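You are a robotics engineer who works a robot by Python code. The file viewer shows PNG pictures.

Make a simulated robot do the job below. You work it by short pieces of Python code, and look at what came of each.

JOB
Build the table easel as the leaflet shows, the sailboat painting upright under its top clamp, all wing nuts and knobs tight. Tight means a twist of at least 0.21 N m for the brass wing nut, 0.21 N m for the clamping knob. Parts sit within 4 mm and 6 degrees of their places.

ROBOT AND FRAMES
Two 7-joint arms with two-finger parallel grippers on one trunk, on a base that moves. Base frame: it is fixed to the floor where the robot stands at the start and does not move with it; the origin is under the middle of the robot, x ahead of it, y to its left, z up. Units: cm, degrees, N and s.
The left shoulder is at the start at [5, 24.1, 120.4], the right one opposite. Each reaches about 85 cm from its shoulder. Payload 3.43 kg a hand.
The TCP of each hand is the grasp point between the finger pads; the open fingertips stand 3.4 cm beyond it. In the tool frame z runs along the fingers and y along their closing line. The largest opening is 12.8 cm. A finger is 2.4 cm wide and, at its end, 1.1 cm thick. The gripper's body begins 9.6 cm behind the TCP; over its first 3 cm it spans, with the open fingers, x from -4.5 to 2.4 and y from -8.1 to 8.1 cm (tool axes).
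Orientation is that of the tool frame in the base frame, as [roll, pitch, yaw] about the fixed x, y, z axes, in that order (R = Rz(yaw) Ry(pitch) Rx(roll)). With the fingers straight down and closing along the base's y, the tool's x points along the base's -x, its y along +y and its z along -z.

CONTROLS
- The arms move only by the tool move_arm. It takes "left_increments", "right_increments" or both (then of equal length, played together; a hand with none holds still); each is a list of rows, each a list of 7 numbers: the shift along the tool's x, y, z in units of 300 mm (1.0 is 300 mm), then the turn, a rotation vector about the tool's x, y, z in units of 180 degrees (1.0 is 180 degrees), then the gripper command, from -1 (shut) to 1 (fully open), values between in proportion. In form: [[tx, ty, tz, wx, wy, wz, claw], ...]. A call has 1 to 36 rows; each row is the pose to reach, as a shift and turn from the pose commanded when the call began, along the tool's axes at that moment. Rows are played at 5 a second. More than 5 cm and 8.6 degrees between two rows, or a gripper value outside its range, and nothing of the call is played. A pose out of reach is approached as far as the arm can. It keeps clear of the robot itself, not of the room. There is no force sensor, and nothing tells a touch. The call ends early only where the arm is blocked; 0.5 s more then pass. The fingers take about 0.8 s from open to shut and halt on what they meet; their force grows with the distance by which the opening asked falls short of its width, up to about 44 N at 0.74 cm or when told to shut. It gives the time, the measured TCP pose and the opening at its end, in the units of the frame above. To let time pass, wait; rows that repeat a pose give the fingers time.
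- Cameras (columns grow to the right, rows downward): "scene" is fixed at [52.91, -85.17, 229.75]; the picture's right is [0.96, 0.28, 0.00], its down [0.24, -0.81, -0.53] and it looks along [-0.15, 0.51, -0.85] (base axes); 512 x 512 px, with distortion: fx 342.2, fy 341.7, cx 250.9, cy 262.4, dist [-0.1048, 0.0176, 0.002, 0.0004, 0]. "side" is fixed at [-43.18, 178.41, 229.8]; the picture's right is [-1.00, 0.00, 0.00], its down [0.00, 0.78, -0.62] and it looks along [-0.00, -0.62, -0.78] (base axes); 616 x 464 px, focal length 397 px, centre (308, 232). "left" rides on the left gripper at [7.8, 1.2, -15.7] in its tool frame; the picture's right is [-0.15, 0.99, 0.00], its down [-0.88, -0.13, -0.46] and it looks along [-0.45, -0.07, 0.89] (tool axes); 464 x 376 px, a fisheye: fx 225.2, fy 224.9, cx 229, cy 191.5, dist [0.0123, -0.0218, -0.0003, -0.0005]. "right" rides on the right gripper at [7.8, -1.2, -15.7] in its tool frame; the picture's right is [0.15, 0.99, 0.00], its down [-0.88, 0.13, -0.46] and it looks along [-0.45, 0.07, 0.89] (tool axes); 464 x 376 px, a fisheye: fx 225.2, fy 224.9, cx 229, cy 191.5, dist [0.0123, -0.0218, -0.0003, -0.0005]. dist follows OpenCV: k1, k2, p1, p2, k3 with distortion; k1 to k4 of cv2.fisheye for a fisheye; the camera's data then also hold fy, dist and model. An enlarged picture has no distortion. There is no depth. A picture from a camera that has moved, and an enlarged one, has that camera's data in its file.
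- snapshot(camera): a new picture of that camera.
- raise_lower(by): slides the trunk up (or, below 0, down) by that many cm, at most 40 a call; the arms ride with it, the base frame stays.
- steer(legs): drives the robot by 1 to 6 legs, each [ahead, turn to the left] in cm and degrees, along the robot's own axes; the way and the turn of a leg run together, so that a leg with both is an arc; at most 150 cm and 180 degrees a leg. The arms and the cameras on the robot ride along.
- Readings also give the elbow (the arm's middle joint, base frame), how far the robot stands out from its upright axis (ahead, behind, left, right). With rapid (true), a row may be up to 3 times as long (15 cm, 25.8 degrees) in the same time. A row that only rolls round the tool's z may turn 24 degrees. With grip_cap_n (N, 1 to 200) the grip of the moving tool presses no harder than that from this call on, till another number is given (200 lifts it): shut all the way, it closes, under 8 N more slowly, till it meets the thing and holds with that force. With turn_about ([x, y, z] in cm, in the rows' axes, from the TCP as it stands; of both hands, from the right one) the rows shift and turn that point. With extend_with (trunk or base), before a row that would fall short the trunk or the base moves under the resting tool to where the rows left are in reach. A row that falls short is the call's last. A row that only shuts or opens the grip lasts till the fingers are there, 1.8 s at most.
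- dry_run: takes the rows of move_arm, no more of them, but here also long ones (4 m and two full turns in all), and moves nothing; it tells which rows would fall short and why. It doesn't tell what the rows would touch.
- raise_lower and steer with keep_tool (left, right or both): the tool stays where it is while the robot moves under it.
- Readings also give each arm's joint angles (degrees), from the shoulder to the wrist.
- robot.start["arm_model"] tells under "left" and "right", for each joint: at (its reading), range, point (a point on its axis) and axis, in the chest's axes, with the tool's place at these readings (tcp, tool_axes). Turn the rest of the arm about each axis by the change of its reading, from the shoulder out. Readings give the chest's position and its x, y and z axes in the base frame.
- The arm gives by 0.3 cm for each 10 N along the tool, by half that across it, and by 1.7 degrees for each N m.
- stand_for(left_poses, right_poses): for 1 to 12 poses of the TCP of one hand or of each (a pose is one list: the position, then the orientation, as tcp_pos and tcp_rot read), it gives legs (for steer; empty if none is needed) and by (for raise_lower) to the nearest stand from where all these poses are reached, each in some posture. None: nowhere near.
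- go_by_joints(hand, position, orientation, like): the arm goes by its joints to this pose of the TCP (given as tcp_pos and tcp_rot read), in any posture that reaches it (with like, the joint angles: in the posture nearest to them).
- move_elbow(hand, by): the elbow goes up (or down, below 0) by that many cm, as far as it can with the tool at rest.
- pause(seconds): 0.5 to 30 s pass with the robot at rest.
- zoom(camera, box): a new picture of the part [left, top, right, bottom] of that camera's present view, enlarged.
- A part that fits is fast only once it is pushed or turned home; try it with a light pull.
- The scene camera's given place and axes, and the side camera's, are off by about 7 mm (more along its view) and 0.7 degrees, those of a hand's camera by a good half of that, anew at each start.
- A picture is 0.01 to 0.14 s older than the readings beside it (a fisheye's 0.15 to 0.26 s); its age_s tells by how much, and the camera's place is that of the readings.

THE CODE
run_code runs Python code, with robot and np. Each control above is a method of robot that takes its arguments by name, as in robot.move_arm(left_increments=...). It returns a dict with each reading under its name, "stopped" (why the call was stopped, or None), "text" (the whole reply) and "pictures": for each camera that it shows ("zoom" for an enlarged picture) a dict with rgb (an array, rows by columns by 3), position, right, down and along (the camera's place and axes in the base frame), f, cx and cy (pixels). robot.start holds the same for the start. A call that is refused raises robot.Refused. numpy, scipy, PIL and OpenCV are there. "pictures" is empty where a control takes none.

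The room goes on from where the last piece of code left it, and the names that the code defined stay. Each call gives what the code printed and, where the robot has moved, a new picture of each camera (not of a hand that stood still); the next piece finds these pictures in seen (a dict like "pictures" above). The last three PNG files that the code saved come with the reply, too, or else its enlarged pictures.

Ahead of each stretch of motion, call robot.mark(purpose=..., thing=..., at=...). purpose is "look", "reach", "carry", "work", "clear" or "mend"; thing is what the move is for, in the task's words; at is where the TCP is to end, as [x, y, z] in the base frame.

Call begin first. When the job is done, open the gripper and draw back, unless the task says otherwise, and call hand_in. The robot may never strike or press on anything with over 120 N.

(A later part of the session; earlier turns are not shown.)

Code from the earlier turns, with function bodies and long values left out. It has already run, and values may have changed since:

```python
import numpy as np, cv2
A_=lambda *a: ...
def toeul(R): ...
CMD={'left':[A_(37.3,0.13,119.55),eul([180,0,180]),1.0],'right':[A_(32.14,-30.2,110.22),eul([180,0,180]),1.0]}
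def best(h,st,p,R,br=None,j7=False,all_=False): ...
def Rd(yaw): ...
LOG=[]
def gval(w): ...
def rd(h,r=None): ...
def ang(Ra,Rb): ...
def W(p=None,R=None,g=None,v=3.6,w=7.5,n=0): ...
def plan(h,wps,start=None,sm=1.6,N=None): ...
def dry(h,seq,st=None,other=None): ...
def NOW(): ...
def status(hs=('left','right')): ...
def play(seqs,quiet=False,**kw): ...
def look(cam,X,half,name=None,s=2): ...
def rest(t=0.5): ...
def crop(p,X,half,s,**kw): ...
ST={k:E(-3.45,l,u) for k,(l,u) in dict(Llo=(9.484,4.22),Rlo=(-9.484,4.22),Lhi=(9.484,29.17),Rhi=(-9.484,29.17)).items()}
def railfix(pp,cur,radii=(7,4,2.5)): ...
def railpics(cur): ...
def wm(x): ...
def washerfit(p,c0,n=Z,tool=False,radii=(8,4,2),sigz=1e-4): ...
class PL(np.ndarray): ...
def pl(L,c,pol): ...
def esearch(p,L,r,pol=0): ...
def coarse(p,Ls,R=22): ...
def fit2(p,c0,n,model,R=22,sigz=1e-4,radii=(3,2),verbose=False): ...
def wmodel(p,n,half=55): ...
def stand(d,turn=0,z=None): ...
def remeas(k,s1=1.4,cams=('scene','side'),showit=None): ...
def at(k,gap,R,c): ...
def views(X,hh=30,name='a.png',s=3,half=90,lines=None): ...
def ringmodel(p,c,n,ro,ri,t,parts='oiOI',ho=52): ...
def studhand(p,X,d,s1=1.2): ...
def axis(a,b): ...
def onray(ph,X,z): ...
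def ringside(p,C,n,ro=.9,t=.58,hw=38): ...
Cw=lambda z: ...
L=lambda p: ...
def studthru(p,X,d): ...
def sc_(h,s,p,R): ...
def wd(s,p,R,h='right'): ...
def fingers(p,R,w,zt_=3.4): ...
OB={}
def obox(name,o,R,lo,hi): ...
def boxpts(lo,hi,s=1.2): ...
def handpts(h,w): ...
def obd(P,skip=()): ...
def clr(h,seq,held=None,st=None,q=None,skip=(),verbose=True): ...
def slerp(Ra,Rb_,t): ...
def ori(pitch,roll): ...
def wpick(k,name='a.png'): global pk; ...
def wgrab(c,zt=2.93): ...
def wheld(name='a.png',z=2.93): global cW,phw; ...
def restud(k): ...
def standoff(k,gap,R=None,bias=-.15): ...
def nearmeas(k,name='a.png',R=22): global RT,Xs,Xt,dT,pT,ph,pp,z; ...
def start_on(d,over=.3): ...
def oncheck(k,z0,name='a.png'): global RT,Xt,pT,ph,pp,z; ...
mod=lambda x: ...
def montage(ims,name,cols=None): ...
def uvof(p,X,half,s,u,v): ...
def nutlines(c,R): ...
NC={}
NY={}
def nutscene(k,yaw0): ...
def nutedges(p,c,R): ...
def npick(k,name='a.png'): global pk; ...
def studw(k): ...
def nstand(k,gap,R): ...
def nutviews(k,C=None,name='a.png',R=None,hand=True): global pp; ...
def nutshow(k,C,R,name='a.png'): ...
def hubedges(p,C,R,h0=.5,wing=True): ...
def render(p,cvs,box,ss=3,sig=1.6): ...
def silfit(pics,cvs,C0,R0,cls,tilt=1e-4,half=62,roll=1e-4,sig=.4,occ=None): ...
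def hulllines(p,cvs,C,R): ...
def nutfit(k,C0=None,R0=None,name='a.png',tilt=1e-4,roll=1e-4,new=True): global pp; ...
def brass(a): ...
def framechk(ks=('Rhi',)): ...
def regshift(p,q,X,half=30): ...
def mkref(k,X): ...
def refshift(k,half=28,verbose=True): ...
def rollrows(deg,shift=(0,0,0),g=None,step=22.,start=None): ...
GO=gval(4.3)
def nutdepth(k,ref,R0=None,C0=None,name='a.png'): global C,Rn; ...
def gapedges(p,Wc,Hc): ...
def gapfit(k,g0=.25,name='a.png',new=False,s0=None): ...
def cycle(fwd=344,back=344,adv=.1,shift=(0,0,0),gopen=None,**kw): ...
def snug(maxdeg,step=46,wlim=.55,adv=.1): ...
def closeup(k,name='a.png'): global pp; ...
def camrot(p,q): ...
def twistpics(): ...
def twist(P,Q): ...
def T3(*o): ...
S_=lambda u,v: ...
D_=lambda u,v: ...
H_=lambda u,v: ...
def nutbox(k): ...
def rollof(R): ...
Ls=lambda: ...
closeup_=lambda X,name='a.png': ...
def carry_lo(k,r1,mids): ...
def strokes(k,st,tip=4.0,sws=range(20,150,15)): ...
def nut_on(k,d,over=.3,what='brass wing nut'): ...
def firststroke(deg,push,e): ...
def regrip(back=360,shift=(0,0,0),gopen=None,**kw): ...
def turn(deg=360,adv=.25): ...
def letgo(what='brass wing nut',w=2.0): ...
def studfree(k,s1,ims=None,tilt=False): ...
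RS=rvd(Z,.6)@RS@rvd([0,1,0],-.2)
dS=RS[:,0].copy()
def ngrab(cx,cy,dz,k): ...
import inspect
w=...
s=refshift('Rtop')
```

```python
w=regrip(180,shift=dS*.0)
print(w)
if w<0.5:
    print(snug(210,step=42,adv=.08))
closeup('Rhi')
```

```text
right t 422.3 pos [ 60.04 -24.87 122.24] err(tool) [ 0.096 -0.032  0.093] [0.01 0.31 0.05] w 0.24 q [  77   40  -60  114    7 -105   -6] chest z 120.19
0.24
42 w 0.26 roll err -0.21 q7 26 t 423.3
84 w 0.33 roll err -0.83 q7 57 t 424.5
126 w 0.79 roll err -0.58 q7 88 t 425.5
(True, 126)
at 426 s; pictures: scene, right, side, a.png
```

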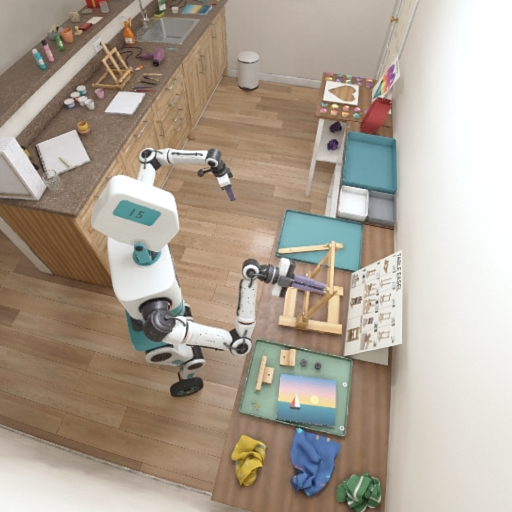

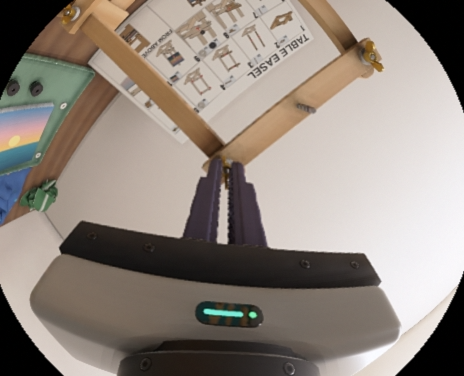

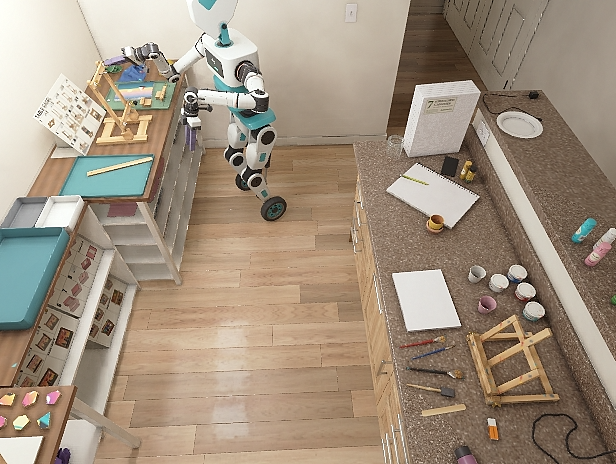

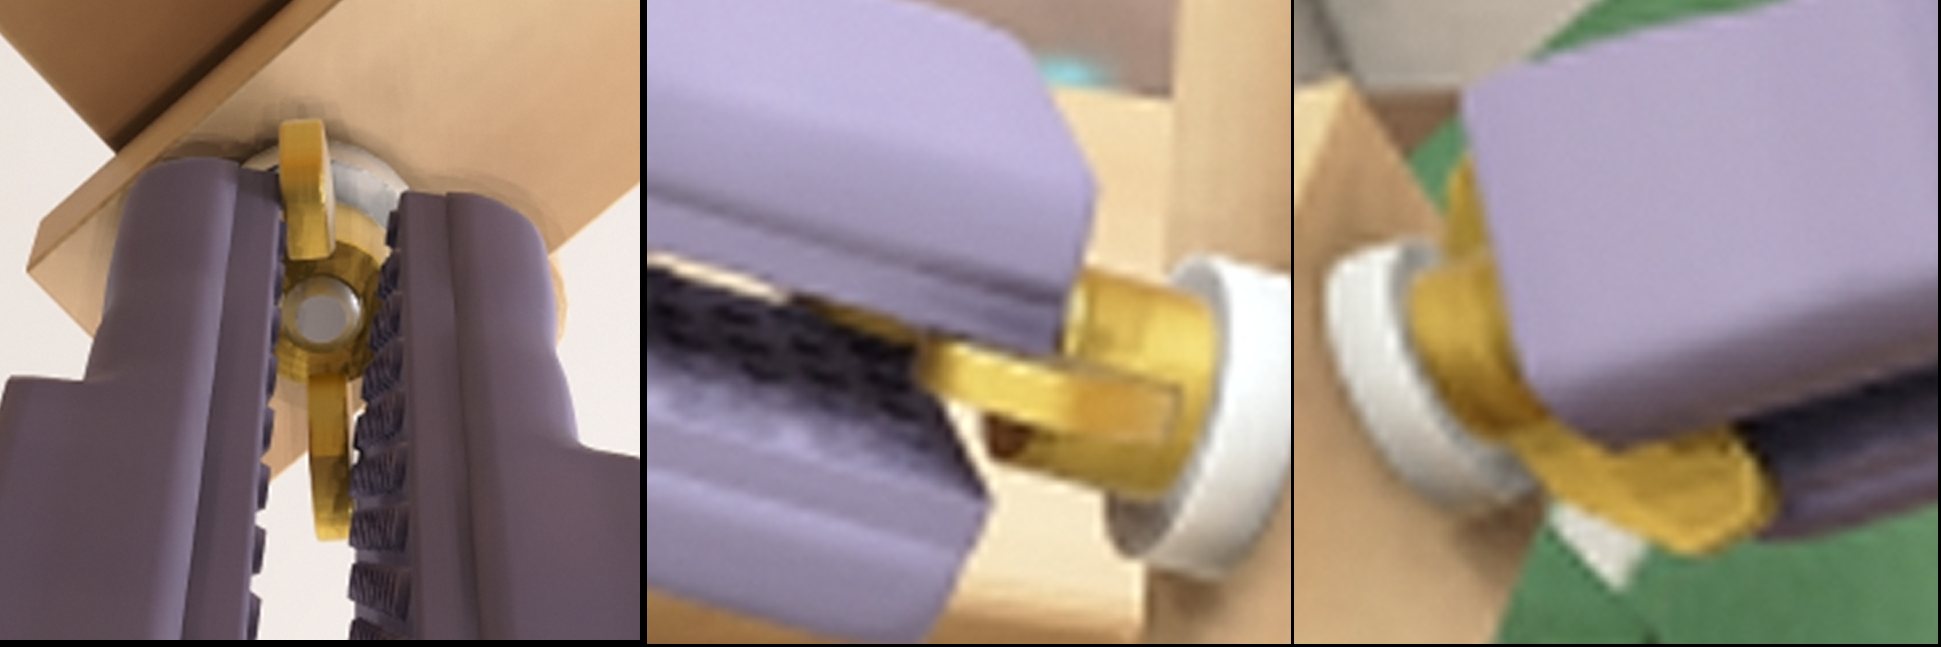

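```python
letgo()
print(rollof(CMD['right'][1]))
refshift('Rtop');refshift('Rlow');refshift('Ltop')
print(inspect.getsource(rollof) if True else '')
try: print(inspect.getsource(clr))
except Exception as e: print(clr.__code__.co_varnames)
print(OB.keys() if hasattr(OB,'keys') else OB)
print(NC,NY)
```

```text
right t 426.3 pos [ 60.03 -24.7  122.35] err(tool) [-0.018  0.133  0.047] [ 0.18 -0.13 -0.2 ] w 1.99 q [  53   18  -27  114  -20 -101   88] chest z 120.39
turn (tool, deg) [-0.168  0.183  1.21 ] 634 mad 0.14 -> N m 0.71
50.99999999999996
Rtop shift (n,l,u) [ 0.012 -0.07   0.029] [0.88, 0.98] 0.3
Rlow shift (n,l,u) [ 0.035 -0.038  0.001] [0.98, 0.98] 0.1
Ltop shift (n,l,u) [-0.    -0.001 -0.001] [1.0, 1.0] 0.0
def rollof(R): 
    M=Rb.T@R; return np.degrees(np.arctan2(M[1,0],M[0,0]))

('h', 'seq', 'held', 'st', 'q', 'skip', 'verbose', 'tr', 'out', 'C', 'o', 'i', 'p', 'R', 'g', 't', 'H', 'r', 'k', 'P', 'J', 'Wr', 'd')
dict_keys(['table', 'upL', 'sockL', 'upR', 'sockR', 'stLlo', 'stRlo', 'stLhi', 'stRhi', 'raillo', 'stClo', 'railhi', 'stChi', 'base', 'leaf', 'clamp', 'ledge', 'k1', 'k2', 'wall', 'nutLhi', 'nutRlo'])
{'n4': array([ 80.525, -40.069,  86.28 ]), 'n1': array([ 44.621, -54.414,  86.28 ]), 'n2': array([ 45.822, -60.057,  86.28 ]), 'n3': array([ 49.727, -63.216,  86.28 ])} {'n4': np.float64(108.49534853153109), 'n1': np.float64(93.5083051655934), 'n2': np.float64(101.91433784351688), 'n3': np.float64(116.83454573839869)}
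at 427 s; pictures: scene, right, side, 1329_zoom.png, 1330_zoom.png, 1331_zoom.png
```

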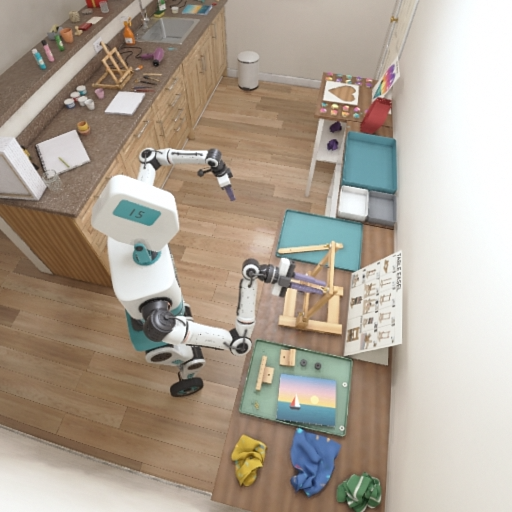

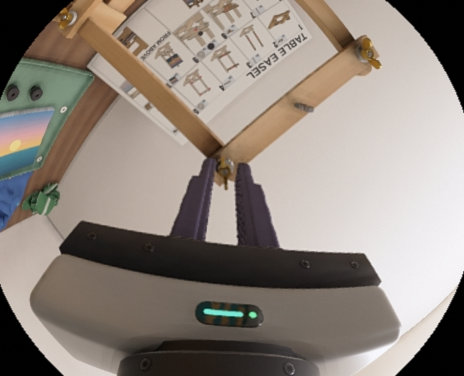

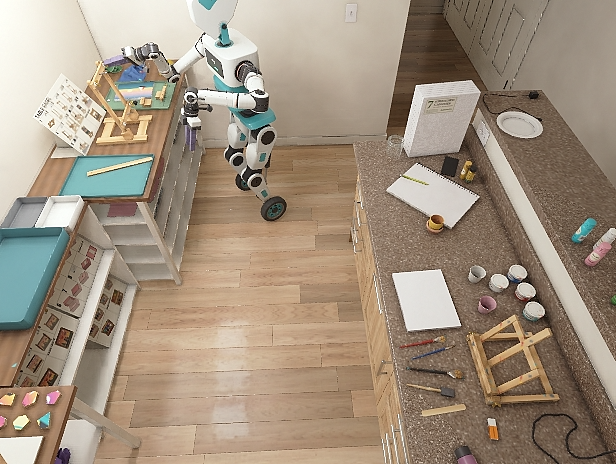

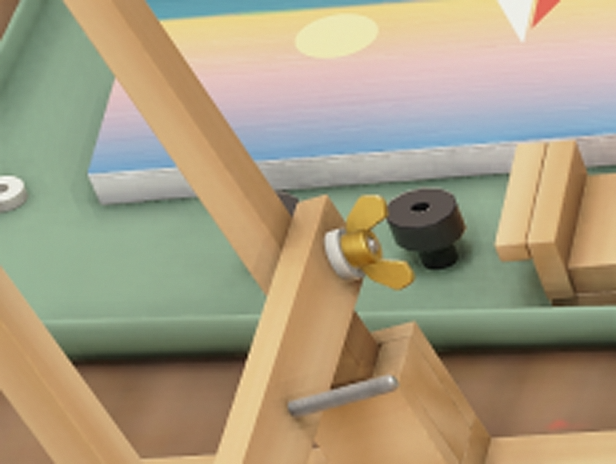

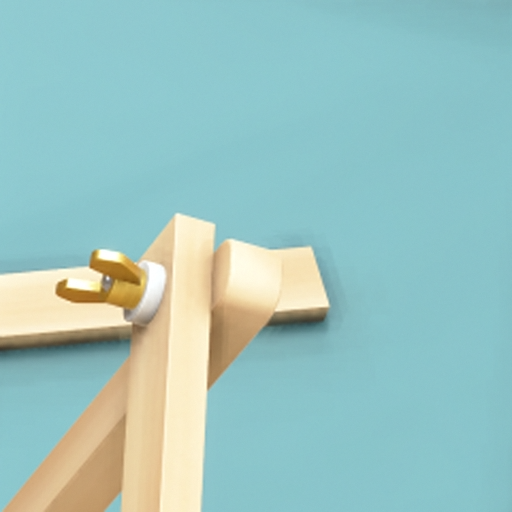

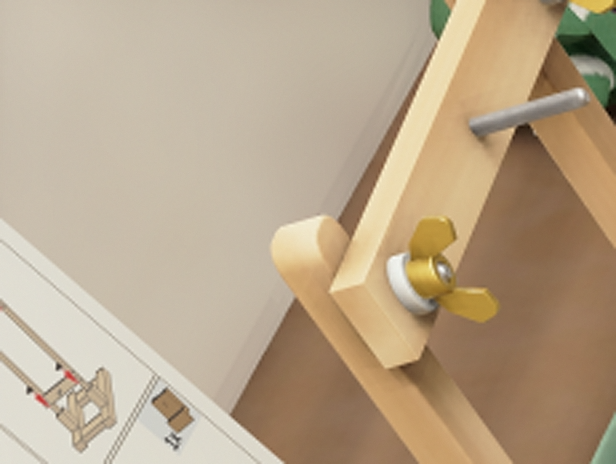

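```python
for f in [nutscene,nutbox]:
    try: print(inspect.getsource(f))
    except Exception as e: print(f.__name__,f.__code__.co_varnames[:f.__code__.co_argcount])
ps=look('scene',NC['n3'],14); p2=look('side',NC['n3'],12)
montage([crop(ps,NC['n3'],150,2.5,lines=nutlines(NC['n3'],Rd(NY['n3']))),crop(p2,NC['n3'],120,3,lines=nutlines(NC['n3'],Rd(NY['n3'])))],'a.png')
p0,R0,_=CMD['right']
pg=NC['n3']+[0,0,6.6]
wps=[W(p0-dS*3.6,v=2.2),W(A_(53,-31,119),ori(.78,10),w=8.3),W(A_(51,-44,109),ori(.4,-45),g=gval(1.2),w=8.3),W(A_(49.8,-60,97),ori(.05,-105),w=8.3),W(pg,Rd(NY['n3']),v=2)]
seq=plan('right',wps); print(len(seq),dry('right',seq)); print(clr('right',seq))
```

```text
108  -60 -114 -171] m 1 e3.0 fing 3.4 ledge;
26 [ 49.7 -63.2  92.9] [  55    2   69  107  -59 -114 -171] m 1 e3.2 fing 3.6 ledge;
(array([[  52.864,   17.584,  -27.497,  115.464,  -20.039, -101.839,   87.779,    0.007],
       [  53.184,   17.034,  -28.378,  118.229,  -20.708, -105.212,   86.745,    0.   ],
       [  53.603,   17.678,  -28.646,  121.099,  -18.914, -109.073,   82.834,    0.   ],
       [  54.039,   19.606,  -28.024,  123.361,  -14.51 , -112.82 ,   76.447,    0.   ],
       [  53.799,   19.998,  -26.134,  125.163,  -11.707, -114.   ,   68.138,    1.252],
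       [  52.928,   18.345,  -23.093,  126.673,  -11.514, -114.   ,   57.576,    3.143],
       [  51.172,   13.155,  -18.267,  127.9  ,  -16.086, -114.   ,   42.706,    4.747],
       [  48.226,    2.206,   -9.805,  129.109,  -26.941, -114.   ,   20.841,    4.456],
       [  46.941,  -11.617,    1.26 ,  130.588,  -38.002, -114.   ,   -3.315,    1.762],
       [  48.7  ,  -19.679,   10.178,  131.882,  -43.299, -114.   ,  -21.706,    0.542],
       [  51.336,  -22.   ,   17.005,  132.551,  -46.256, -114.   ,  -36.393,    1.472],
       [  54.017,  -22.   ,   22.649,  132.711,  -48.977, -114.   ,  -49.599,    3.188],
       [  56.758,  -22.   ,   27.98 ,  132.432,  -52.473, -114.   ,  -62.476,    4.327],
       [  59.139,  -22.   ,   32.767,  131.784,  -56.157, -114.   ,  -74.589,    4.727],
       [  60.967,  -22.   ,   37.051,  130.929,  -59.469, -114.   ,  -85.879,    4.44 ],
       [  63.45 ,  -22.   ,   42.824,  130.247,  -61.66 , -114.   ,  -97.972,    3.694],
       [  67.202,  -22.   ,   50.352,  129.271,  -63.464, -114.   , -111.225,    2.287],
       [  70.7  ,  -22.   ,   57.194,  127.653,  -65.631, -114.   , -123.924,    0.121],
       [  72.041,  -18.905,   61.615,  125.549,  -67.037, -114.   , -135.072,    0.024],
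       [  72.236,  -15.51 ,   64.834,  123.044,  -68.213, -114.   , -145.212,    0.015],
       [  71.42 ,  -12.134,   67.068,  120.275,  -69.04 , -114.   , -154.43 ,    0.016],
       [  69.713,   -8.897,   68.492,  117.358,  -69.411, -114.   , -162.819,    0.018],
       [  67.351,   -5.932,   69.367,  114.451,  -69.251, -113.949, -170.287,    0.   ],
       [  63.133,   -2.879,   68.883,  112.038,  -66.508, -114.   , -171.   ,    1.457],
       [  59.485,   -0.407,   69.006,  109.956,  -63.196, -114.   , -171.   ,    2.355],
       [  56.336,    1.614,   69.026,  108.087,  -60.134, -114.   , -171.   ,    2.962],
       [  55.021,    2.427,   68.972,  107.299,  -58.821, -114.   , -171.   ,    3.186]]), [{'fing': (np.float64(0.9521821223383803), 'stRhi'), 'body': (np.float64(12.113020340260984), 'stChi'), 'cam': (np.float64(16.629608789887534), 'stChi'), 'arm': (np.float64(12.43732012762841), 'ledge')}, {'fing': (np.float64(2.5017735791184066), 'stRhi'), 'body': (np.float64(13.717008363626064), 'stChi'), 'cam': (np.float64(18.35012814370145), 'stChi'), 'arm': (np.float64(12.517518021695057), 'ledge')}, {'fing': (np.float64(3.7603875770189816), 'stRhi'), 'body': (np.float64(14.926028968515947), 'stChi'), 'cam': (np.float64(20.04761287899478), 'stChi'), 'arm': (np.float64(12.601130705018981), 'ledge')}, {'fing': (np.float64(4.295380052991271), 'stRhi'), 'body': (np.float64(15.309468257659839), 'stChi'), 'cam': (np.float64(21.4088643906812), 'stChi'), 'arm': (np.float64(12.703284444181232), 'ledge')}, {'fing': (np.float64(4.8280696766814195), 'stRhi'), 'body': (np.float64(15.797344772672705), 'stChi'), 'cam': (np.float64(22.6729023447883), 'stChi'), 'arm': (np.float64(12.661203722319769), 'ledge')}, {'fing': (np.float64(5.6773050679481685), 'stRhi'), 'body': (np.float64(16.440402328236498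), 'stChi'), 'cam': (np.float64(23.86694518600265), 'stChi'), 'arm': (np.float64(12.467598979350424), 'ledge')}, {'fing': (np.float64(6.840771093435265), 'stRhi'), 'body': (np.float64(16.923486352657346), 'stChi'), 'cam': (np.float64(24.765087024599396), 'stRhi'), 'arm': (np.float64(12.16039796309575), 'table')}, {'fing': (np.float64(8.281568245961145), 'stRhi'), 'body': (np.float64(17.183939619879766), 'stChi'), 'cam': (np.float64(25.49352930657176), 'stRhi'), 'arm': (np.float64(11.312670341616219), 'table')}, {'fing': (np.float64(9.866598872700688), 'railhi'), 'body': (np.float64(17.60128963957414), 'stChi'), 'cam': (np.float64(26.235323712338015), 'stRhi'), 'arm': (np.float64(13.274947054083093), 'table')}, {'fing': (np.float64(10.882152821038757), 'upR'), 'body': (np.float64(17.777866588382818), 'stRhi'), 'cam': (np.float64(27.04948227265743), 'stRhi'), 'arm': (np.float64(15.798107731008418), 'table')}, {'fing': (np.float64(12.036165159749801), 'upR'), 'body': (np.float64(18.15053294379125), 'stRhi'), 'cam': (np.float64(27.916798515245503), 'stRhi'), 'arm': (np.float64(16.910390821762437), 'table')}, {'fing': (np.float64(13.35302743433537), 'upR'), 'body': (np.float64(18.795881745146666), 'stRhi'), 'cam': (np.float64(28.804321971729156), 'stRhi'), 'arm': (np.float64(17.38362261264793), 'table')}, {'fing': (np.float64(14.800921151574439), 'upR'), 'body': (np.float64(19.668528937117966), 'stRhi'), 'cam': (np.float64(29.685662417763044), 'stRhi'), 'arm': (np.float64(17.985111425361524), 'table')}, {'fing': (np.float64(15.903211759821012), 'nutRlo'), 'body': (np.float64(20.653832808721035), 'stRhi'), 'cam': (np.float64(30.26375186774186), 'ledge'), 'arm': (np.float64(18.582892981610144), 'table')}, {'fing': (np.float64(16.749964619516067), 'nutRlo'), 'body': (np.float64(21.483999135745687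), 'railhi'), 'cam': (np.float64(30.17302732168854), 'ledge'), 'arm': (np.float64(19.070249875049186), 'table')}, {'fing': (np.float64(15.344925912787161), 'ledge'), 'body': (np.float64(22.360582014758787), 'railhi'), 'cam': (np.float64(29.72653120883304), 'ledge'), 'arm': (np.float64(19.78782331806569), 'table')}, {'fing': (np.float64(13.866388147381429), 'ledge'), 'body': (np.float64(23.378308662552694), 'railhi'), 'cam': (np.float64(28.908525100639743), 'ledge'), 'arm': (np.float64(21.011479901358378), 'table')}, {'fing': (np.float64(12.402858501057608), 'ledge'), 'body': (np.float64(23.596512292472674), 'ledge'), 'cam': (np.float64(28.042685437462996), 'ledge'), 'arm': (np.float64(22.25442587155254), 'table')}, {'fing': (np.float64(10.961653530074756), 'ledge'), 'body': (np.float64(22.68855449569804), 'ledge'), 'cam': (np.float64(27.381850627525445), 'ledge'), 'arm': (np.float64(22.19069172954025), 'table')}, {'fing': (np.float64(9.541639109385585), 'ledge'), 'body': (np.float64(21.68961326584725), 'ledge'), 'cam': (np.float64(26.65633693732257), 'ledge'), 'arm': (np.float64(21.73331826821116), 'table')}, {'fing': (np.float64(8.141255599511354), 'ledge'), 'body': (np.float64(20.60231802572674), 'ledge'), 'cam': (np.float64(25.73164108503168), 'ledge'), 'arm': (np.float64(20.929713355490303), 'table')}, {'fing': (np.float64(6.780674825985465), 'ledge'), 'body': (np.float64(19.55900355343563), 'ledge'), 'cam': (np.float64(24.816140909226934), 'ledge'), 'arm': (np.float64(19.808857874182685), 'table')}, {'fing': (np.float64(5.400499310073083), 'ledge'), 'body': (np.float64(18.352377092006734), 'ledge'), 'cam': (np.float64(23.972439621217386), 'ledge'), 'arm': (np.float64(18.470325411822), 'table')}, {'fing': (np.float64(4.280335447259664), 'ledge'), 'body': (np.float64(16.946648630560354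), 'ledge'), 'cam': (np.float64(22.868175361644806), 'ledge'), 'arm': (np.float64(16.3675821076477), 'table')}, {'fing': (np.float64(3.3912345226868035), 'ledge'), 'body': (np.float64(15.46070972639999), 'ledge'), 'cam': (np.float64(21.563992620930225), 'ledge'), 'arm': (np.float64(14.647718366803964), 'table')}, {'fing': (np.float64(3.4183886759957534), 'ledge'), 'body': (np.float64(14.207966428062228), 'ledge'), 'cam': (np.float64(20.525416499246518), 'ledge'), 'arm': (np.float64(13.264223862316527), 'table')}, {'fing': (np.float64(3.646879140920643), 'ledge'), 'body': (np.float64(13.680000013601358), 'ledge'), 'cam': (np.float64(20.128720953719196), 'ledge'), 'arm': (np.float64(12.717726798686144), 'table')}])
at 427 s; pictures: scene, side, a.png
```

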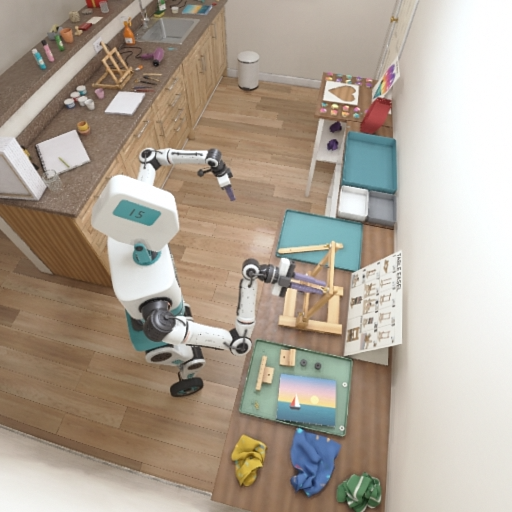

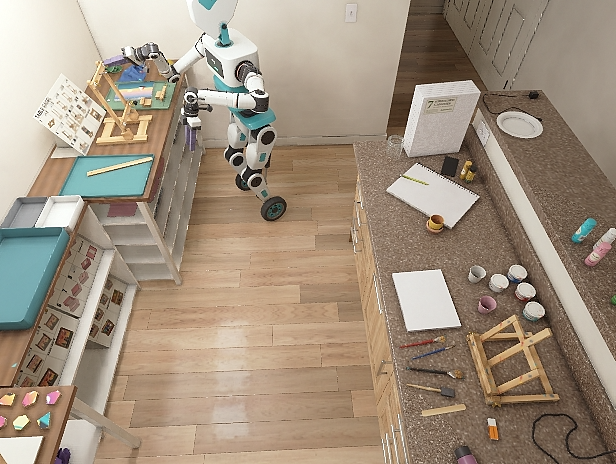

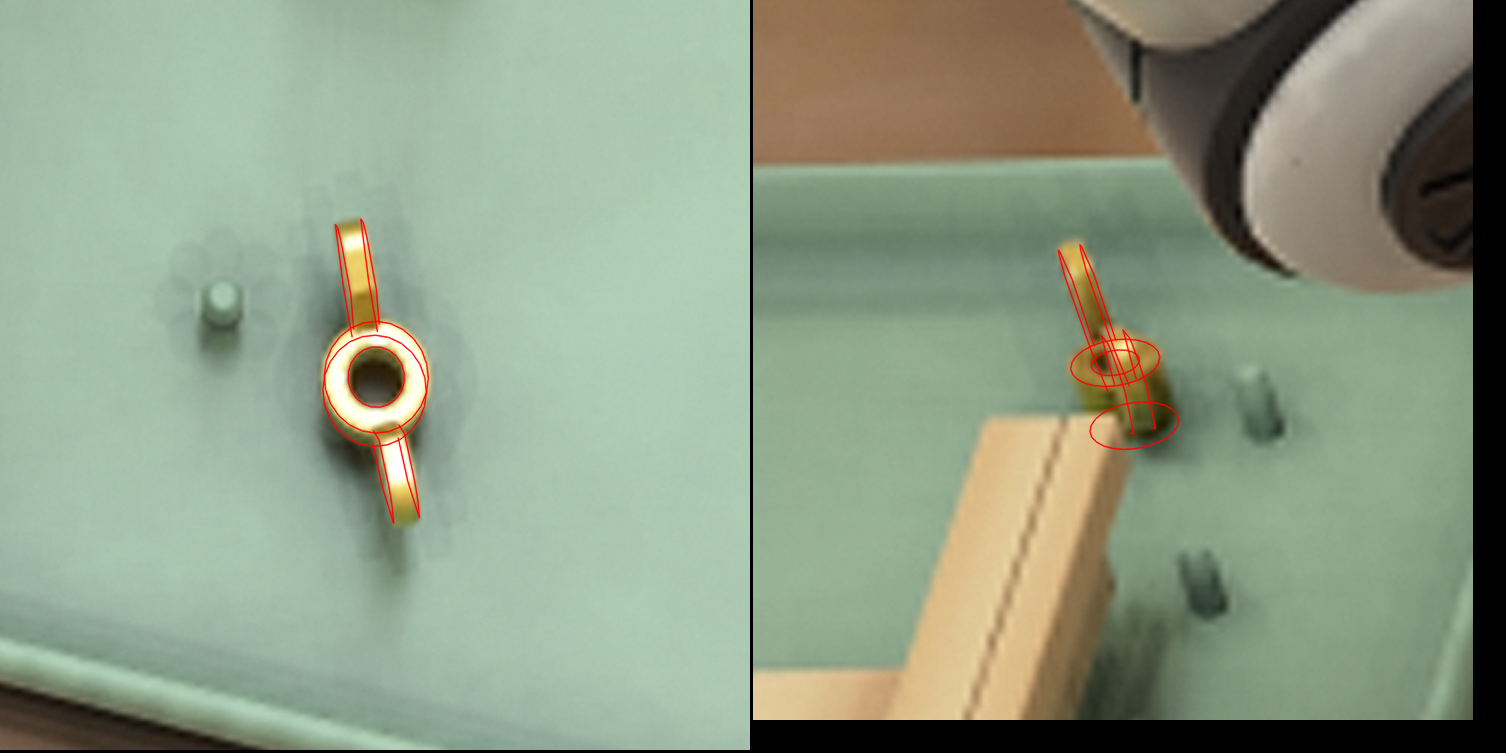

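```python
for i,(c,r) in enumerate(LOG[-60:]):
    p,R,g=c['right']
    print(i,r['clock'],np.round(p,1),np.round(toeul(R)).astype(int),round(g,2),np.round(r['right_joint angles']).astype(int),r['chest position'][2])
```

```text
0 261.9 [ 57.8  -6.  122.4] [104  22 101] -1.0 [ 144   -2 -132  105   69  -84 -166] 120.6
1 263.2 [ 57.8  -6.  122.4] [104 -22  90] -1.0 [ 139    2 -128  105   65  -90 -122] 120.6
2 264.0 [ 57.8  -6.  122.4] [123 -65  65] -1.0 [ 134    6 -122  105   60  -95  -79] 120.56
3 264.9 [ 57.8  -6.  122.4] [-119  -62  -59] -1.0 [ 128    9 -116  105   54 -101  -37] 120.58
4 265.7 [ 57.8  -6.  122.4] [-104  -18  -80] -1.0 [ 124   11 -112  105   50 -105    6] 120.47
5 266.6 [ 57.9  -6.  122.4] [-105   26  -91] -1.0 [ 124   11 -112  104   51 -104   52] 120.57
6 267.5 [ 57.9  -6.  122.4] [-128   69 -121] -1.0 [ 126   10 -114  105   52 -103   99] 120.48
7 268.4 [ 57.9  -6.  122.4] [115  58 117] -1.0 [ 124   11 -112  105   50 -105  144] 120.49
8 269.1 [ 57.9  -6.  122.4] [107  38 105] -1.0 [ 120   12 -108  105   47 -107  163] 120.4
9 277.3 [ 57.9  -6.  122.4] [104  22 101] -1.0 [ 144   -2 -133  104   70  -83 -166] 120.53
10 278.7 [ 57.9  -6.  122.4] [104 -22  90] -1.0 [ 139    2 -128  105   65  -89 -122] 120.53
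11 279.8 [ 57.9  -6.  122.4] [123 -65  65] -1.0 [ 134    5 -123  104   60  -94  -79] 120.51
12 280.7 [ 57.9  -6.  122.4] [-119  -62  -59] -1.0 [ 128    9 -117  105   55 -100  -37] 120.42
13 281.6 [ 57.9  -6.  122.4] [-104  -18  -80] -1.0 [ 124   11 -112  104   50 -104    6] 120.42
14 282.4 [ 57.9  -6.  122.4] [-105   26  -91] -1.0 [ 125   10 -113  104   52 -103   53] 120.39
15 283.6 [ 57.9  -6.  122.4] [-128   69 -121] -1.0 [ 123   11 -111  104   50 -105   97] 120.45
16 284.7 [ 57.9  -6.  122.4] [115  58 117] -1.0 [ 121   12 -109  104   48 -107  141] 120.4
17 286.2 [ 57.9  -6.  122.4] [115  58 117] -0.66 [ 121   12 -109  104   47 -107  141] 120.4
18 291.9 [ 54.5 -47.7  94.8] [180   0 -86] -0.77 [ 118   99 -119  124   86  -91  -34] 120.37
19 296.1 [ 44.5 -54.6  90.4] [180   0 -86] -0.77 [ 113   97 -124  122   82  -82  -34] 120.25
20 297.5 [ 44.4 -54.7  90.4] [180   0 -86] -0.91 [ 113   98 -124  122   82  -83  -34] 120.25
21 299.2 [ 44.4 -54.7  90.4] [180   0 -86] -0.93 [ 113   98 -124  122   82  -83  -34] 120.25
22 300.8 [ 44.5 -54.7  89.9] [180   0 -86] -1.0 [ 112   98 -124  122   81  -82  -34] 120.25
23 306.8 [ 52.8 -25.2  98.3] [107 -39  84] -1.0 [ 106   18 -144  117   27 -101  -82] 120.28
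24 309.2 [ 53.6 -25.2  98.1] [107 -39  84] -1.0 [ 100   25 -136  116   20 -103  -91] 119.94
25 312.5 [ 53.9 -25.2  97.9] [114  56 115] -1.0 [ 40  36 -66 115 -27 -99 117] 120.26
26 314.0 [ 54.  -25.1  98. ] [103   3  96] -1.0 [ 25  27 -47 115 -38 -90 157] 120.16
27 321.5 [ 53.8 -25.3  98. ] [103   3  96] -1.0 [ 100   24 -137  115   19 -103 -133] 120.45
28 326.1 [ 54.1 -25.2  97.9] [103   3  96] -1.0 [ 21  25 -43 115 -40 -87 155] 120.25
29 333.2 [ 54.1 -25.2  97.9] [103   3  96] -1.0 [ 100   25 -136  115   19 -102 -134] 120.09
30 336.8 [ 54.1 -25.2  97.9] [103   3  96] -1.0 [ 22  25 -43 115 -40 -87 155] 120.33
31 344.5 [ 54.2 -25.2  97.9] [103   3  96] -1.0 [ 100   25 -137  115   19 -102 -134] 120.38
32 348.1 [ 54.2 -25.2  97.9] [103   3  96] -1.0 [ 22  25 -43 115 -40 -87 155] 120.34
33 355.4 [ 54.2 -25.2  97.9] [103   3  96] -1.0 [ 100   24 -137  115   20 -102 -134] 119.95
34 356.4 [ 54.2 -25.2  97.9] [108 -42  83] -1.0 [  90   32 -124  115   10 -105 -100] 119.95
35 357.6 [ 54.2 -25.2  97.9] [176 -77  10] -1.0 [  79   37 -111  115    0 -106  -65] 119.98
36 358.8 [ 54.3 -25.2  97.9] [-108  -44  -72] -1.0 [  68   39  -99  115   -8 -106  -28] 120.13
37 360.3 [ 54.3 -25.2  97.9] [-108  -44  -72] -0.69 [  68   40  -98  115   -8 -105  -28] 120.08
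38 364.7 [ 45.8 -60.1  92.9] [180   0 -78] -0.81 [ 60 105 -74 118  90 -76 -52] 120.07
39 366.2 [ 45.7 -60.4  90.2] [180   0 -78] -0.81 [ 58 104 -77 117  88 -71 -52] 120.07
40 368.2 [ 45.7 -60.4  90.2] [180   0 -78] -1.0 [ 58 104 -77 117  88 -71 -52] 120.07
41 374.5 [ 58.4 -24.8 122.6] [103 -15  92] -1.0 [ 115   43 -105  117   31  -98 -158] 120.29
42 376.4 [ 59.3 -24.7 122.4] [103 -15  92] -1.0 [ 115   43 -105  115   30  -96 -158] 120.37
43 378.1 [ 59.4 -24.9 122.4] [103 -15  92] -1.0 [ 115   44 -105  116   30  -96 -158] 120.25
44 382.3 [ 59.6 -24.8 122.3] [103 -15  92] -1.0 [ 47   2 -16 115 -33 -94 127] 120.27
45 389.6 [ 59.7 -24.8 122.3] [103 -15  92] -1.0 [ 115   44 -106  115   30  -95 -158] 120.24
46 393.3 [ 59.8 -24.8 122.3] [103 -15  92] -1.0 [ 47   2 -15 114 -32 -94 127] 120.29
47 400.5 [ 59.8 -24.8 122.3] [103 -15  92] -1.0 [ 115   43 -106  114   30  -95 -158] 120.24
48 404.2 [ 59.9 -24.8 122.3] [103 -15  92] -1.0 [ 48   3 -16 114 -31 -94 127] 120.21
49 411.4 [ 59.9 -24.8 122.3] [103 -15  92] -1.0 [ 116   43 -107  114   30  -95 -158] 120.15
50 413.5 [ 59.9 -24.8 122.3] [-103   19  -89] -1.0 [  77   40  -60  114    7 -105   -3] 119.93
51 414.4 [ 59.9 -24.8 122.3] [-116   60 -108] -1.0 [  67   34  -48  114   -2 -105   31] 119.94
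52 415.2 [ 59.9 -24.8 122.3] [128  69 131] -1.0 [  59   26  -36  114  -12 -103   64] 120.16
53 416.5 [ 59.9 -24.8 122.3] [104  28 103] -1.0 [  52   15  -25  114  -22 -100   96] 120.2
54 417.3 [ 59.9 -24.8 122.3] [103 -15  92] -1.0 [ 47   4 -16 114 -31 -94 128] 120.21
55 422.3 [ 59.9 -24.8 122.3] [-103   15  -88] -1.0 [  77   40  -60  114    7 -105   -6] 120.19
56 423.3 [ 59.9 -24.8 122.3] [-112   55 -103] -1.0 [  69   35  -49  114    0 -105   26] 120.11
57 424.5 [ 60.  -24.8 122.3] [145  74 150] -1.0 [  60   28  -38  114  -10 -104   57] 120.22
58 425.5 [ 60.  -24.8 122.2] [106  38 106] -1.0 [  53   18  -28  114  -20 -101   88] 120.39
59 426.3 [ 60.  -24.8 122.2] [106  38 106] -0.69 [  53   18  -27  114  -20 -101   88] 120.39
at 427 s; pictures: none, as the robot has not moved
```

```python
wps=[W(p0-dS*3.6,v=2.2),W(A_(55,-28,121.5),ori(.97,-20),w=8.3),W(A_(55,-34,118),ori(.85,-85),g=gval(1.2),w=8.3),W(A_(53,-46,108),ori(.45,-115),w=8.3),W(A_(50,-60.5,97),ori(.05,-113),w=8.3),W(pg,Rd(NY['n3']),v=2)]
seq=plan('right',wps); print(len(seq),dry('right',seq)); _=clr('right',seq)
```

```text
33 every row is in reach
0 [ 59.3 -24.8 122.4] [  53   18  -27  115  -20 -102   88] m 13 e0.0 fing 1.0 stRhi;
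1 [ 57.6 -25.  122.8] [  53   17  -29  118  -21 -105   87] m 9 e0.0 fing 2.5 stRhi;
2 [ 56.5 -25.3 122.9] [  54   18  -30  120  -20 -108   83] m 7 e0.0 fing 3.6 stRhi;
3 [ 56.2 -25.6 122.8] [  55   20  -31  121  -18 -109   78] m 5 e0.0 fing 3.8 stRhi;
4 [ 56.  -26.  122.6] [  56   22  -33  122  -16 -110   72] m 4 e0.0 fing 4.0 stRhi;
5 [ 55.9 -26.3 122.4] [  56   24  -34  123  -13 -111   66] m 3 e0.0 fing 4.1 stRhi;
6 [ 55.7 -26.6 122.2] [  58   27  -36  124  -11 -112   60] m 2 e0.0 fing 4.3 stRhi;
7 [ 55.5 -26.9 122.1] [  59   29  -38  124   -9 -113   54] m 2 e0.0 fing 4.4 stRhi;
8 [ 55.4 -27.3 121.9] [  60   31  -39  125   -6 -114   49] m 1 e0.0 fing 4.6 stRhi;
9 [ 55.2 -27.6 121.7] [  61   33  -41  126   -4 -114   43] m 1 e0.2 fing 4.8 stRhi;
10 [ 55.1 -28.  121.5] [  62   35  -43  126   -2 -114   37] m 1 e0.5 fing 5.0 stRhi;
11 [ 55.  -28.6 121.1] [  63   37  -44  128    2 -114   31] m 1 e0.5 fing 5.3 stRhi;
12 [ 55.  -29.4 120.7] [  64   40  -44  129    6 -114   26] m 1 e0.3 fing 5.8 stRhi;
13 [ 55.  -30.1 120.3] [  65   43  -45  130    9 -114   20] m 1 e0.1 
14 [ 55.  -30.8 119.8] [  66   46  -46  131   13 -114   14] m 1 e0.0 
15 [ 55.  -31.6 119.4] [  66   48  -47  131   16 -113    8] m 1 e0.0 
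16 [ 55.  -32.3 119. ] [  67   50  -48  132   19 -113    1] m 2 e0.0 
17 [ 55.  -33.1 118.5] [  68   53  -49  132   22 -112   -5] m 2 e0.0 
18 [ 54.9 -34.  117.9] [  69   55  -49  133   25 -112  -11] m 3 e0.0 
19 [ 54.7 -35.8 116.5] [  68   60  -47  134   32 -109  -16] m 5 e0.0 
20 [ 54.3 -38.1 114.6] [  66   66  -44  135   41 -105  -21] m 9 e0.0 
21 [ 53.9 -40.4 112.7] [  63   73  -43  135   50 -101  -27] m 9 e0.0 
22 [ 53.6 -42.7 110.8] [ 61  78 -42 134  57 -97 -34] m 10 e0.0 
23 [ 53.2 -45.  108.9] [ 60  83 -42 132  63 -94 -41] m 12 e0.0 
24 [ 52.7 -47.5 106.8] [ 57  89 -42 130  70 -90 -47] m 14 e0.0 
25 [ 52.1 -50.3 104.7] [ 55  95 -44 128  76 -85 -51] m 16 e0.0 
26 [ 51.5 -53.1 102.6] [ 53 100 -47 124  82 -81 -57] m 19 e0.0 
27 [ 51.  -55.9 100.5] [ 51 103 -51 120  87 -78 -63] m 23 e0.0 
28 [ 50.4 -58.6  98.4] [ 50 104 -54 116  91 -77 -69] m 28 e0.0 fing 6.0 ledge;
29 [ 50.  -60.7  96.5] [ 48 105 -57 112  94 -76 -73] m 32 e0.0 fing 4.5 ledge;
30 [ 49.9 -61.9  94.8] [ 47 105 -59 110  95 -75 -76] m 34 e0.0 fing 3.5 ledge;
31 [ 49.8 -62.9  93.4] [ 46 104 -61 108  95 -73 -77] m 36 e0.0 fing 3.4 ledge;
32 [ 49.7 -63.2  92.9] [ 46 104 -62 107  95 -73 -78] m 36 e0.0 fing 3.6 ledge;
at 427 s; pictures: scene, side
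```

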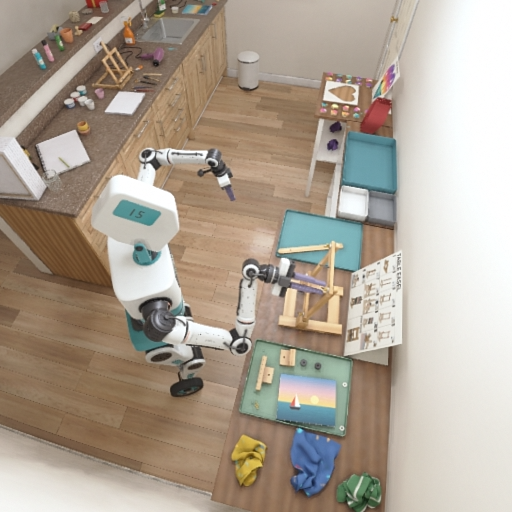

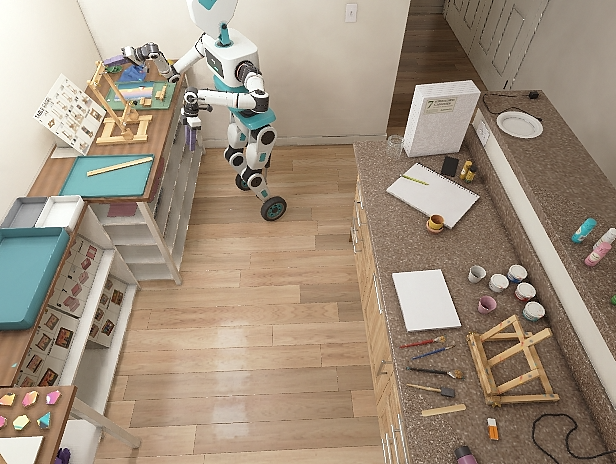

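```python
robot.mark(purpose='reach',thing='brass wing nut',at=[float(v) for v in NC['n3']+[0,0,3.7]])
play({'right':seq}); rest()
try: nutbox('Rhi')
except Exception as e: print(e)
c=npick('n3')
```

```text
right t 431.8 pos [ 53.78 -40.1  112.88] err(tool) [-18.797 -14.052 -20.   ] [49.07 11.71 10.03] w 1.23 q [  46  -16   20  135  -37 -115 -123] chest z 120.32
expected [ 9.394  7.035 16.61 ] seen [ 9.658  3.814 16.61 ] world [ 66.473 -48.276 100.356] [ 49.727 -63.216  86.28 ]
at 432 s; pictures: scene, right, side, a.png
```

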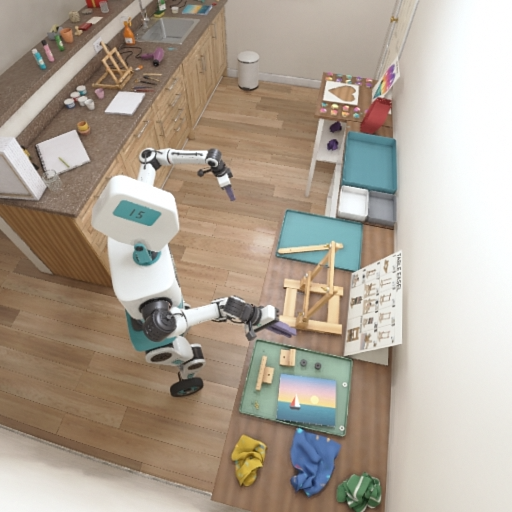

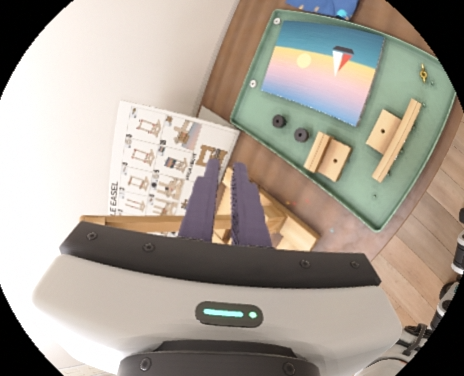

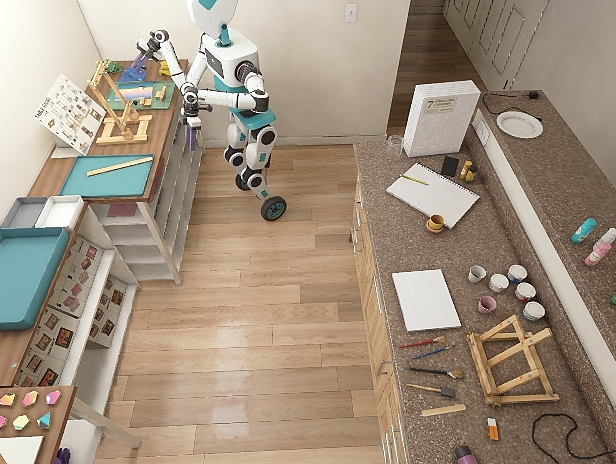

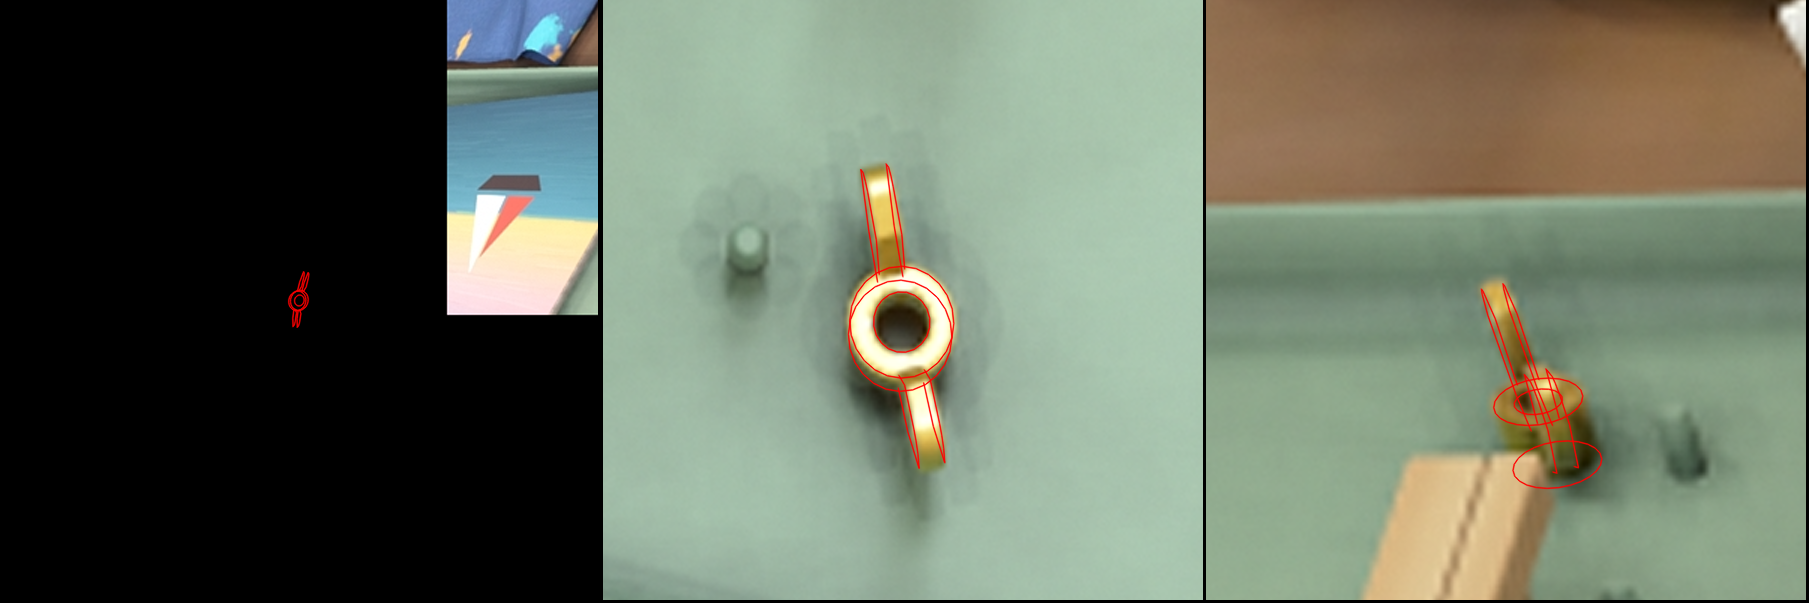

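```python
print(LOG[-1][1]['text'])
print(LOG[-1][1].keys())
p,R=rd('right'); print(p, [ (i,np.round(np.linalg.norm(s[0]-p),2),round(ang(s[1],R),1)) for i,s in enumerate(seq) if np.linalg.norm(s[0]-p)<5])
q,sw,B,sc,El=best('right',NOW(),p,R,j7=True,all_=True)
for i in range(len(q)):
    if B[i]==1 or sc[i]>-5: print(sw[i],B[i],np.round(q[i]).astype(int),round(sc[i],1),El[i].round(1))
```

```text
clock: 431.8
left_tcp_pos: [12.65, 23.2, 107.92]
left_tcp_rot: [179.8, 15.0, -148.0]
left_gripper_width: 4.17
left_joint angles: [117.3, 69.8, -104.1, 102.6, 93.9, -86.3, 29.8]
left_elbow: [-21.99, 17.32, 125.56]
right_tcp_pos: [53.78, -40.1, 112.88]
right_tcp_rot: [-129.9, -6.2, -76.8]
right_gripper_width: 1.23
right_joint angles: [46.4, -15.8, 20.5, 135.3, -36.7, -115.1, -123.0]
right_elbow: [26.86, -33.37, 101.09]
right hand out of reach, approached as far as the arm can: row 22 (row 22: the arm would meet the robot's body; short by 0.5 cm and 1.0 degrees)
right joints allow a turn about the tool's z of: [0.0, -50.0]
trunk travel left (down, up): [-37.4, 2.7]
robot x, y, heading: [-5.92, -35.64, 34.4]
stands out: [50.6, 28.0, 59.0, 40.8]
chest position: [-5.78, -35.46, 120.32]
chest axes: [[0.825, 0.5652, 0.0], [-0.5652, 0.825, 0.0], [0.0, 0.0, 1.0]]
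dict_keys(['stopped', 'text', 'clock', 'left_tcp_pos', 'left_tcp_rot', 'left_gripper_width', 'left_joint angles', 'left_elbow', 'right_tcp_pos', 'right_tcp_rot', 'right_gripper_width', 'right_joint angles', 'right_elbow', 'right hand out of reach, approached as far as the arm can', "right joints allow a turn about the tool's z of", 'trunk travel left (down, up)', 'robot x, y, heading', 'stands out', 'chest position', 'chest axes'])
[ 53.8 -40.1 112.9] [(20, np.float64(2.7), np.float64(6.5)), (21, np.float64(0.37), np.float64(1.7)), (22, np.float64(3.33), np.float64(9.8))]
-30.0 0 [  47  -19   22  135  -39 -113 -126] -2.3 [ 28.1 -15.  -18.7]
-20.0 0 [  44  -10   17  135  -32 -118 -117] -3.5 [ 27.7 -19.3 -20.6]
50.0 0 [  42   53  -14  135   34 -117  -43] -1.5 [ 19.2 -48.6 -12.8]
60.0 0 [  47   62  -22  135   41 -111  -34] 4.3 [ 17.6 -51.1  -9. ]
70.0 0 [  58   70  -36  135   47 -104  -27] 8.6 [ 16.  -52.8  -4.9]
80.0 0 [ 82  76 -63 135  51 -97 -21] 8.6 [ 14.4 -53.7  -0.4]
90.0 0 [ 120   77 -105  135   55  -90  -16] 8.6 [ 13.  -53.8   4.1]
100.0 0 [ 150   72 -137  135   58  -82  -10] 8.6 [ 11.8 -53.2   8.7]
-180.0 1 [ 172    2  168  135 -139   17 -129] -21.2 [ 11.1 -25.4  30.4]
-170.0 1 [ 170   -7  164  135 -168   12  -95] -17.0 [ 12.2 -20.8  30. ]
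-160.0 1 [167 -16 159 135 154  14 -53] -12.3 [ 13.5 -16.3  28.9]
-150.0 1 [163 -24 154 135 132  19 -26] -23.8 [ 14.9 -12.2  26.9]
-140.0 1 [158 -32 147 135 122  27 -12] -27.5 [16.5 -8.5 24.3]
-130.0 1 [152 -40 139 135 118  35  -3] -27.5 [18.1 -5.4 21. ]
-120.0 1 [143 -46 129 135 116  43   4] -27.4 [19.8 -3.  17.3]
-110.0 1 [131 -51 116 135 116  52  10] -27.8 [21.4 -1.2 13.1]
-100.0 1 [117 -54 101 135 117  60  15] -30.7 [22.9 -0.3  8.7]
-90.0 1 [101 -54  84 135 118  69  20] -31.2 [24.3 -0.2  4.1]
-80.0 1 [ 87 -52  68 135 120  77  24] -29.0 [25.6 -0.8 -0.4]
-70.0 1 [ 74 -48  55 135 123  85  29] -24.6 [26.6 -2.3 -4.9]
-60.0 1 [ 65 -42  44 135 126  93  35] -19.9 [27.4 -4.6 -9. ]
-50.0 1 [ 57 -35  35 135 130 100  40] -15.0 [ 27.9  -7.5 -12.8]
-40.0 1 [ 52 -27  28 135 135 107  47] -9.1 [ 28.1 -11.  -16. ]
-30.0 1 [ 47 -19  22 135 141 113  54] -2.3 [ 28.1 -15.  -18.7]
-20.0 1 [ 44 -10  17 135 148 118  63] -3.5 [ 27.7 -19.3 -20.6]
-10.0 1 [ 42  -1  13 135 157 123  73] -7.8 [ 27.1 -23.9 -21.8]
0.0 1 [ 40   8   9 135 166 126  83] -10.8 [ 26.3 -28.6 -22.2]
10.0 1 [ 39  17   5 135 177 127  95] -12.7 [ 25.2 -33.2 -21.8]
20.0 1 [  38   26    1  135 -173  127  107] -11.8 [ 23.9 -37.7 -20.6]
30.0 1 [  39   35   -3  135 -163  125  118] -9.8 [ 22.4 -41.8 -18.7]
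40.0 1 [  40   44   -8  135 -153  121  128] -6.3 [ 20.9 -45.5 -16. ]
50.0 1 [  42   53  -14  135 -146  117  137] -1.5 [ 19.2 -48.6 -12.8]
60.0 1 [  47   62  -22  135 -139  111  146] 4.3 [ 17.6 -51.1  -9. ]
70.0 1 [  58   70  -36  135 -133  104  153] 8.6 [ 16.  -52.8  -4.9]
80.0 1 [  82   76  -63  135 -129   97  159] 8.6 [ 14.4 -53.7  -0.4]
90.0 1 [ 120   77 -105  135 -125   90  164] 7.6 [ 13.  -53.8   4.1]
100.0 1 [ 150   72 -137  135 -122   82  170] 2.4 [ 11.8 -53.2   8.7]
110.0 1 [ 164   64 -154  135 -119   74  174] -7.1 [ 10.8 -51.7  13.1]
120.0 1 [ 170   56 -164  135 -117   65  179] -16.9 [ 10.  -49.5  17.3]
130.0 1 [ 173   47 -171  135 -116   57 -176] -23.5 [  9.5 -46.5  21. ]
140.0 1 [ 175   38 -176  135 -116   49 -171] -28.7 [  9.2 -43.   24.3]
150.0 1 [ 175   29 -180  135 -117   40 -165] -33.0 [  9.3 -39.   26.9]
160.0 1 [ 175   20  176  135 -119   32 -157] -29.0 [  9.6 -34.7  28.9]
170.0 1 [ 174   11  172  135 -125   24 -147] -25.2 [ 10.2 -30.1  30. ]
90.0 2 [-60 103  75 135  55 -90 -16] 6.5 [ 13.  -53.8   4.1]
100.0 2 [-30 108  43 135  58 -82 -10] 8.6 [ 11.8 -53.2   8.7]
110.0 2 [-16 116  26 135  61 -74  -6] 8.6 [ 10.8 -51.7  13.1]
120.0 2 [-10 124  16 135  63 -65  -1] 8.6 [ 10.  -49.5  17.3]
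130.0 2 [ -7 133   9 135  64 -57   4] 8.6 [  9.5 -46.5  21. ]
140.0 2 [ -5 142   4 135  64 -49   9] 4.9 [  9.2 -43.   24.3]
150.0 2 [ -5 151   0 135  63 -40  15] -4.2 [  9.3 -39.   26.9]
90.0 3 [ -60  103   75  135 -125   90  164] 6.5 [ 13.  -53.8   4.1]
100.0 3 [ -30  108   43  135 -122   82  170] 2.4 [ 11.8 -53.2   8.7]
110.0 3 [ -16  116   26  135 -119   74  174] -2.4 [ 10.8 -51.7  13.1]
130.0 3 [  -7  133    9  135 -116   57 -176] -4.0 [  9.5 -46.5  21. ]
140.0 3 [  -5  142    4  135 -116   49 -171] 1.1 [  9.2 -43.   24.3]
150.0 3 [  -5  151    0  135 -117   40 -165] -4.2 [  9.3 -39.   26.9]
at 432 s; pictures: none, as the robot has not moved
```

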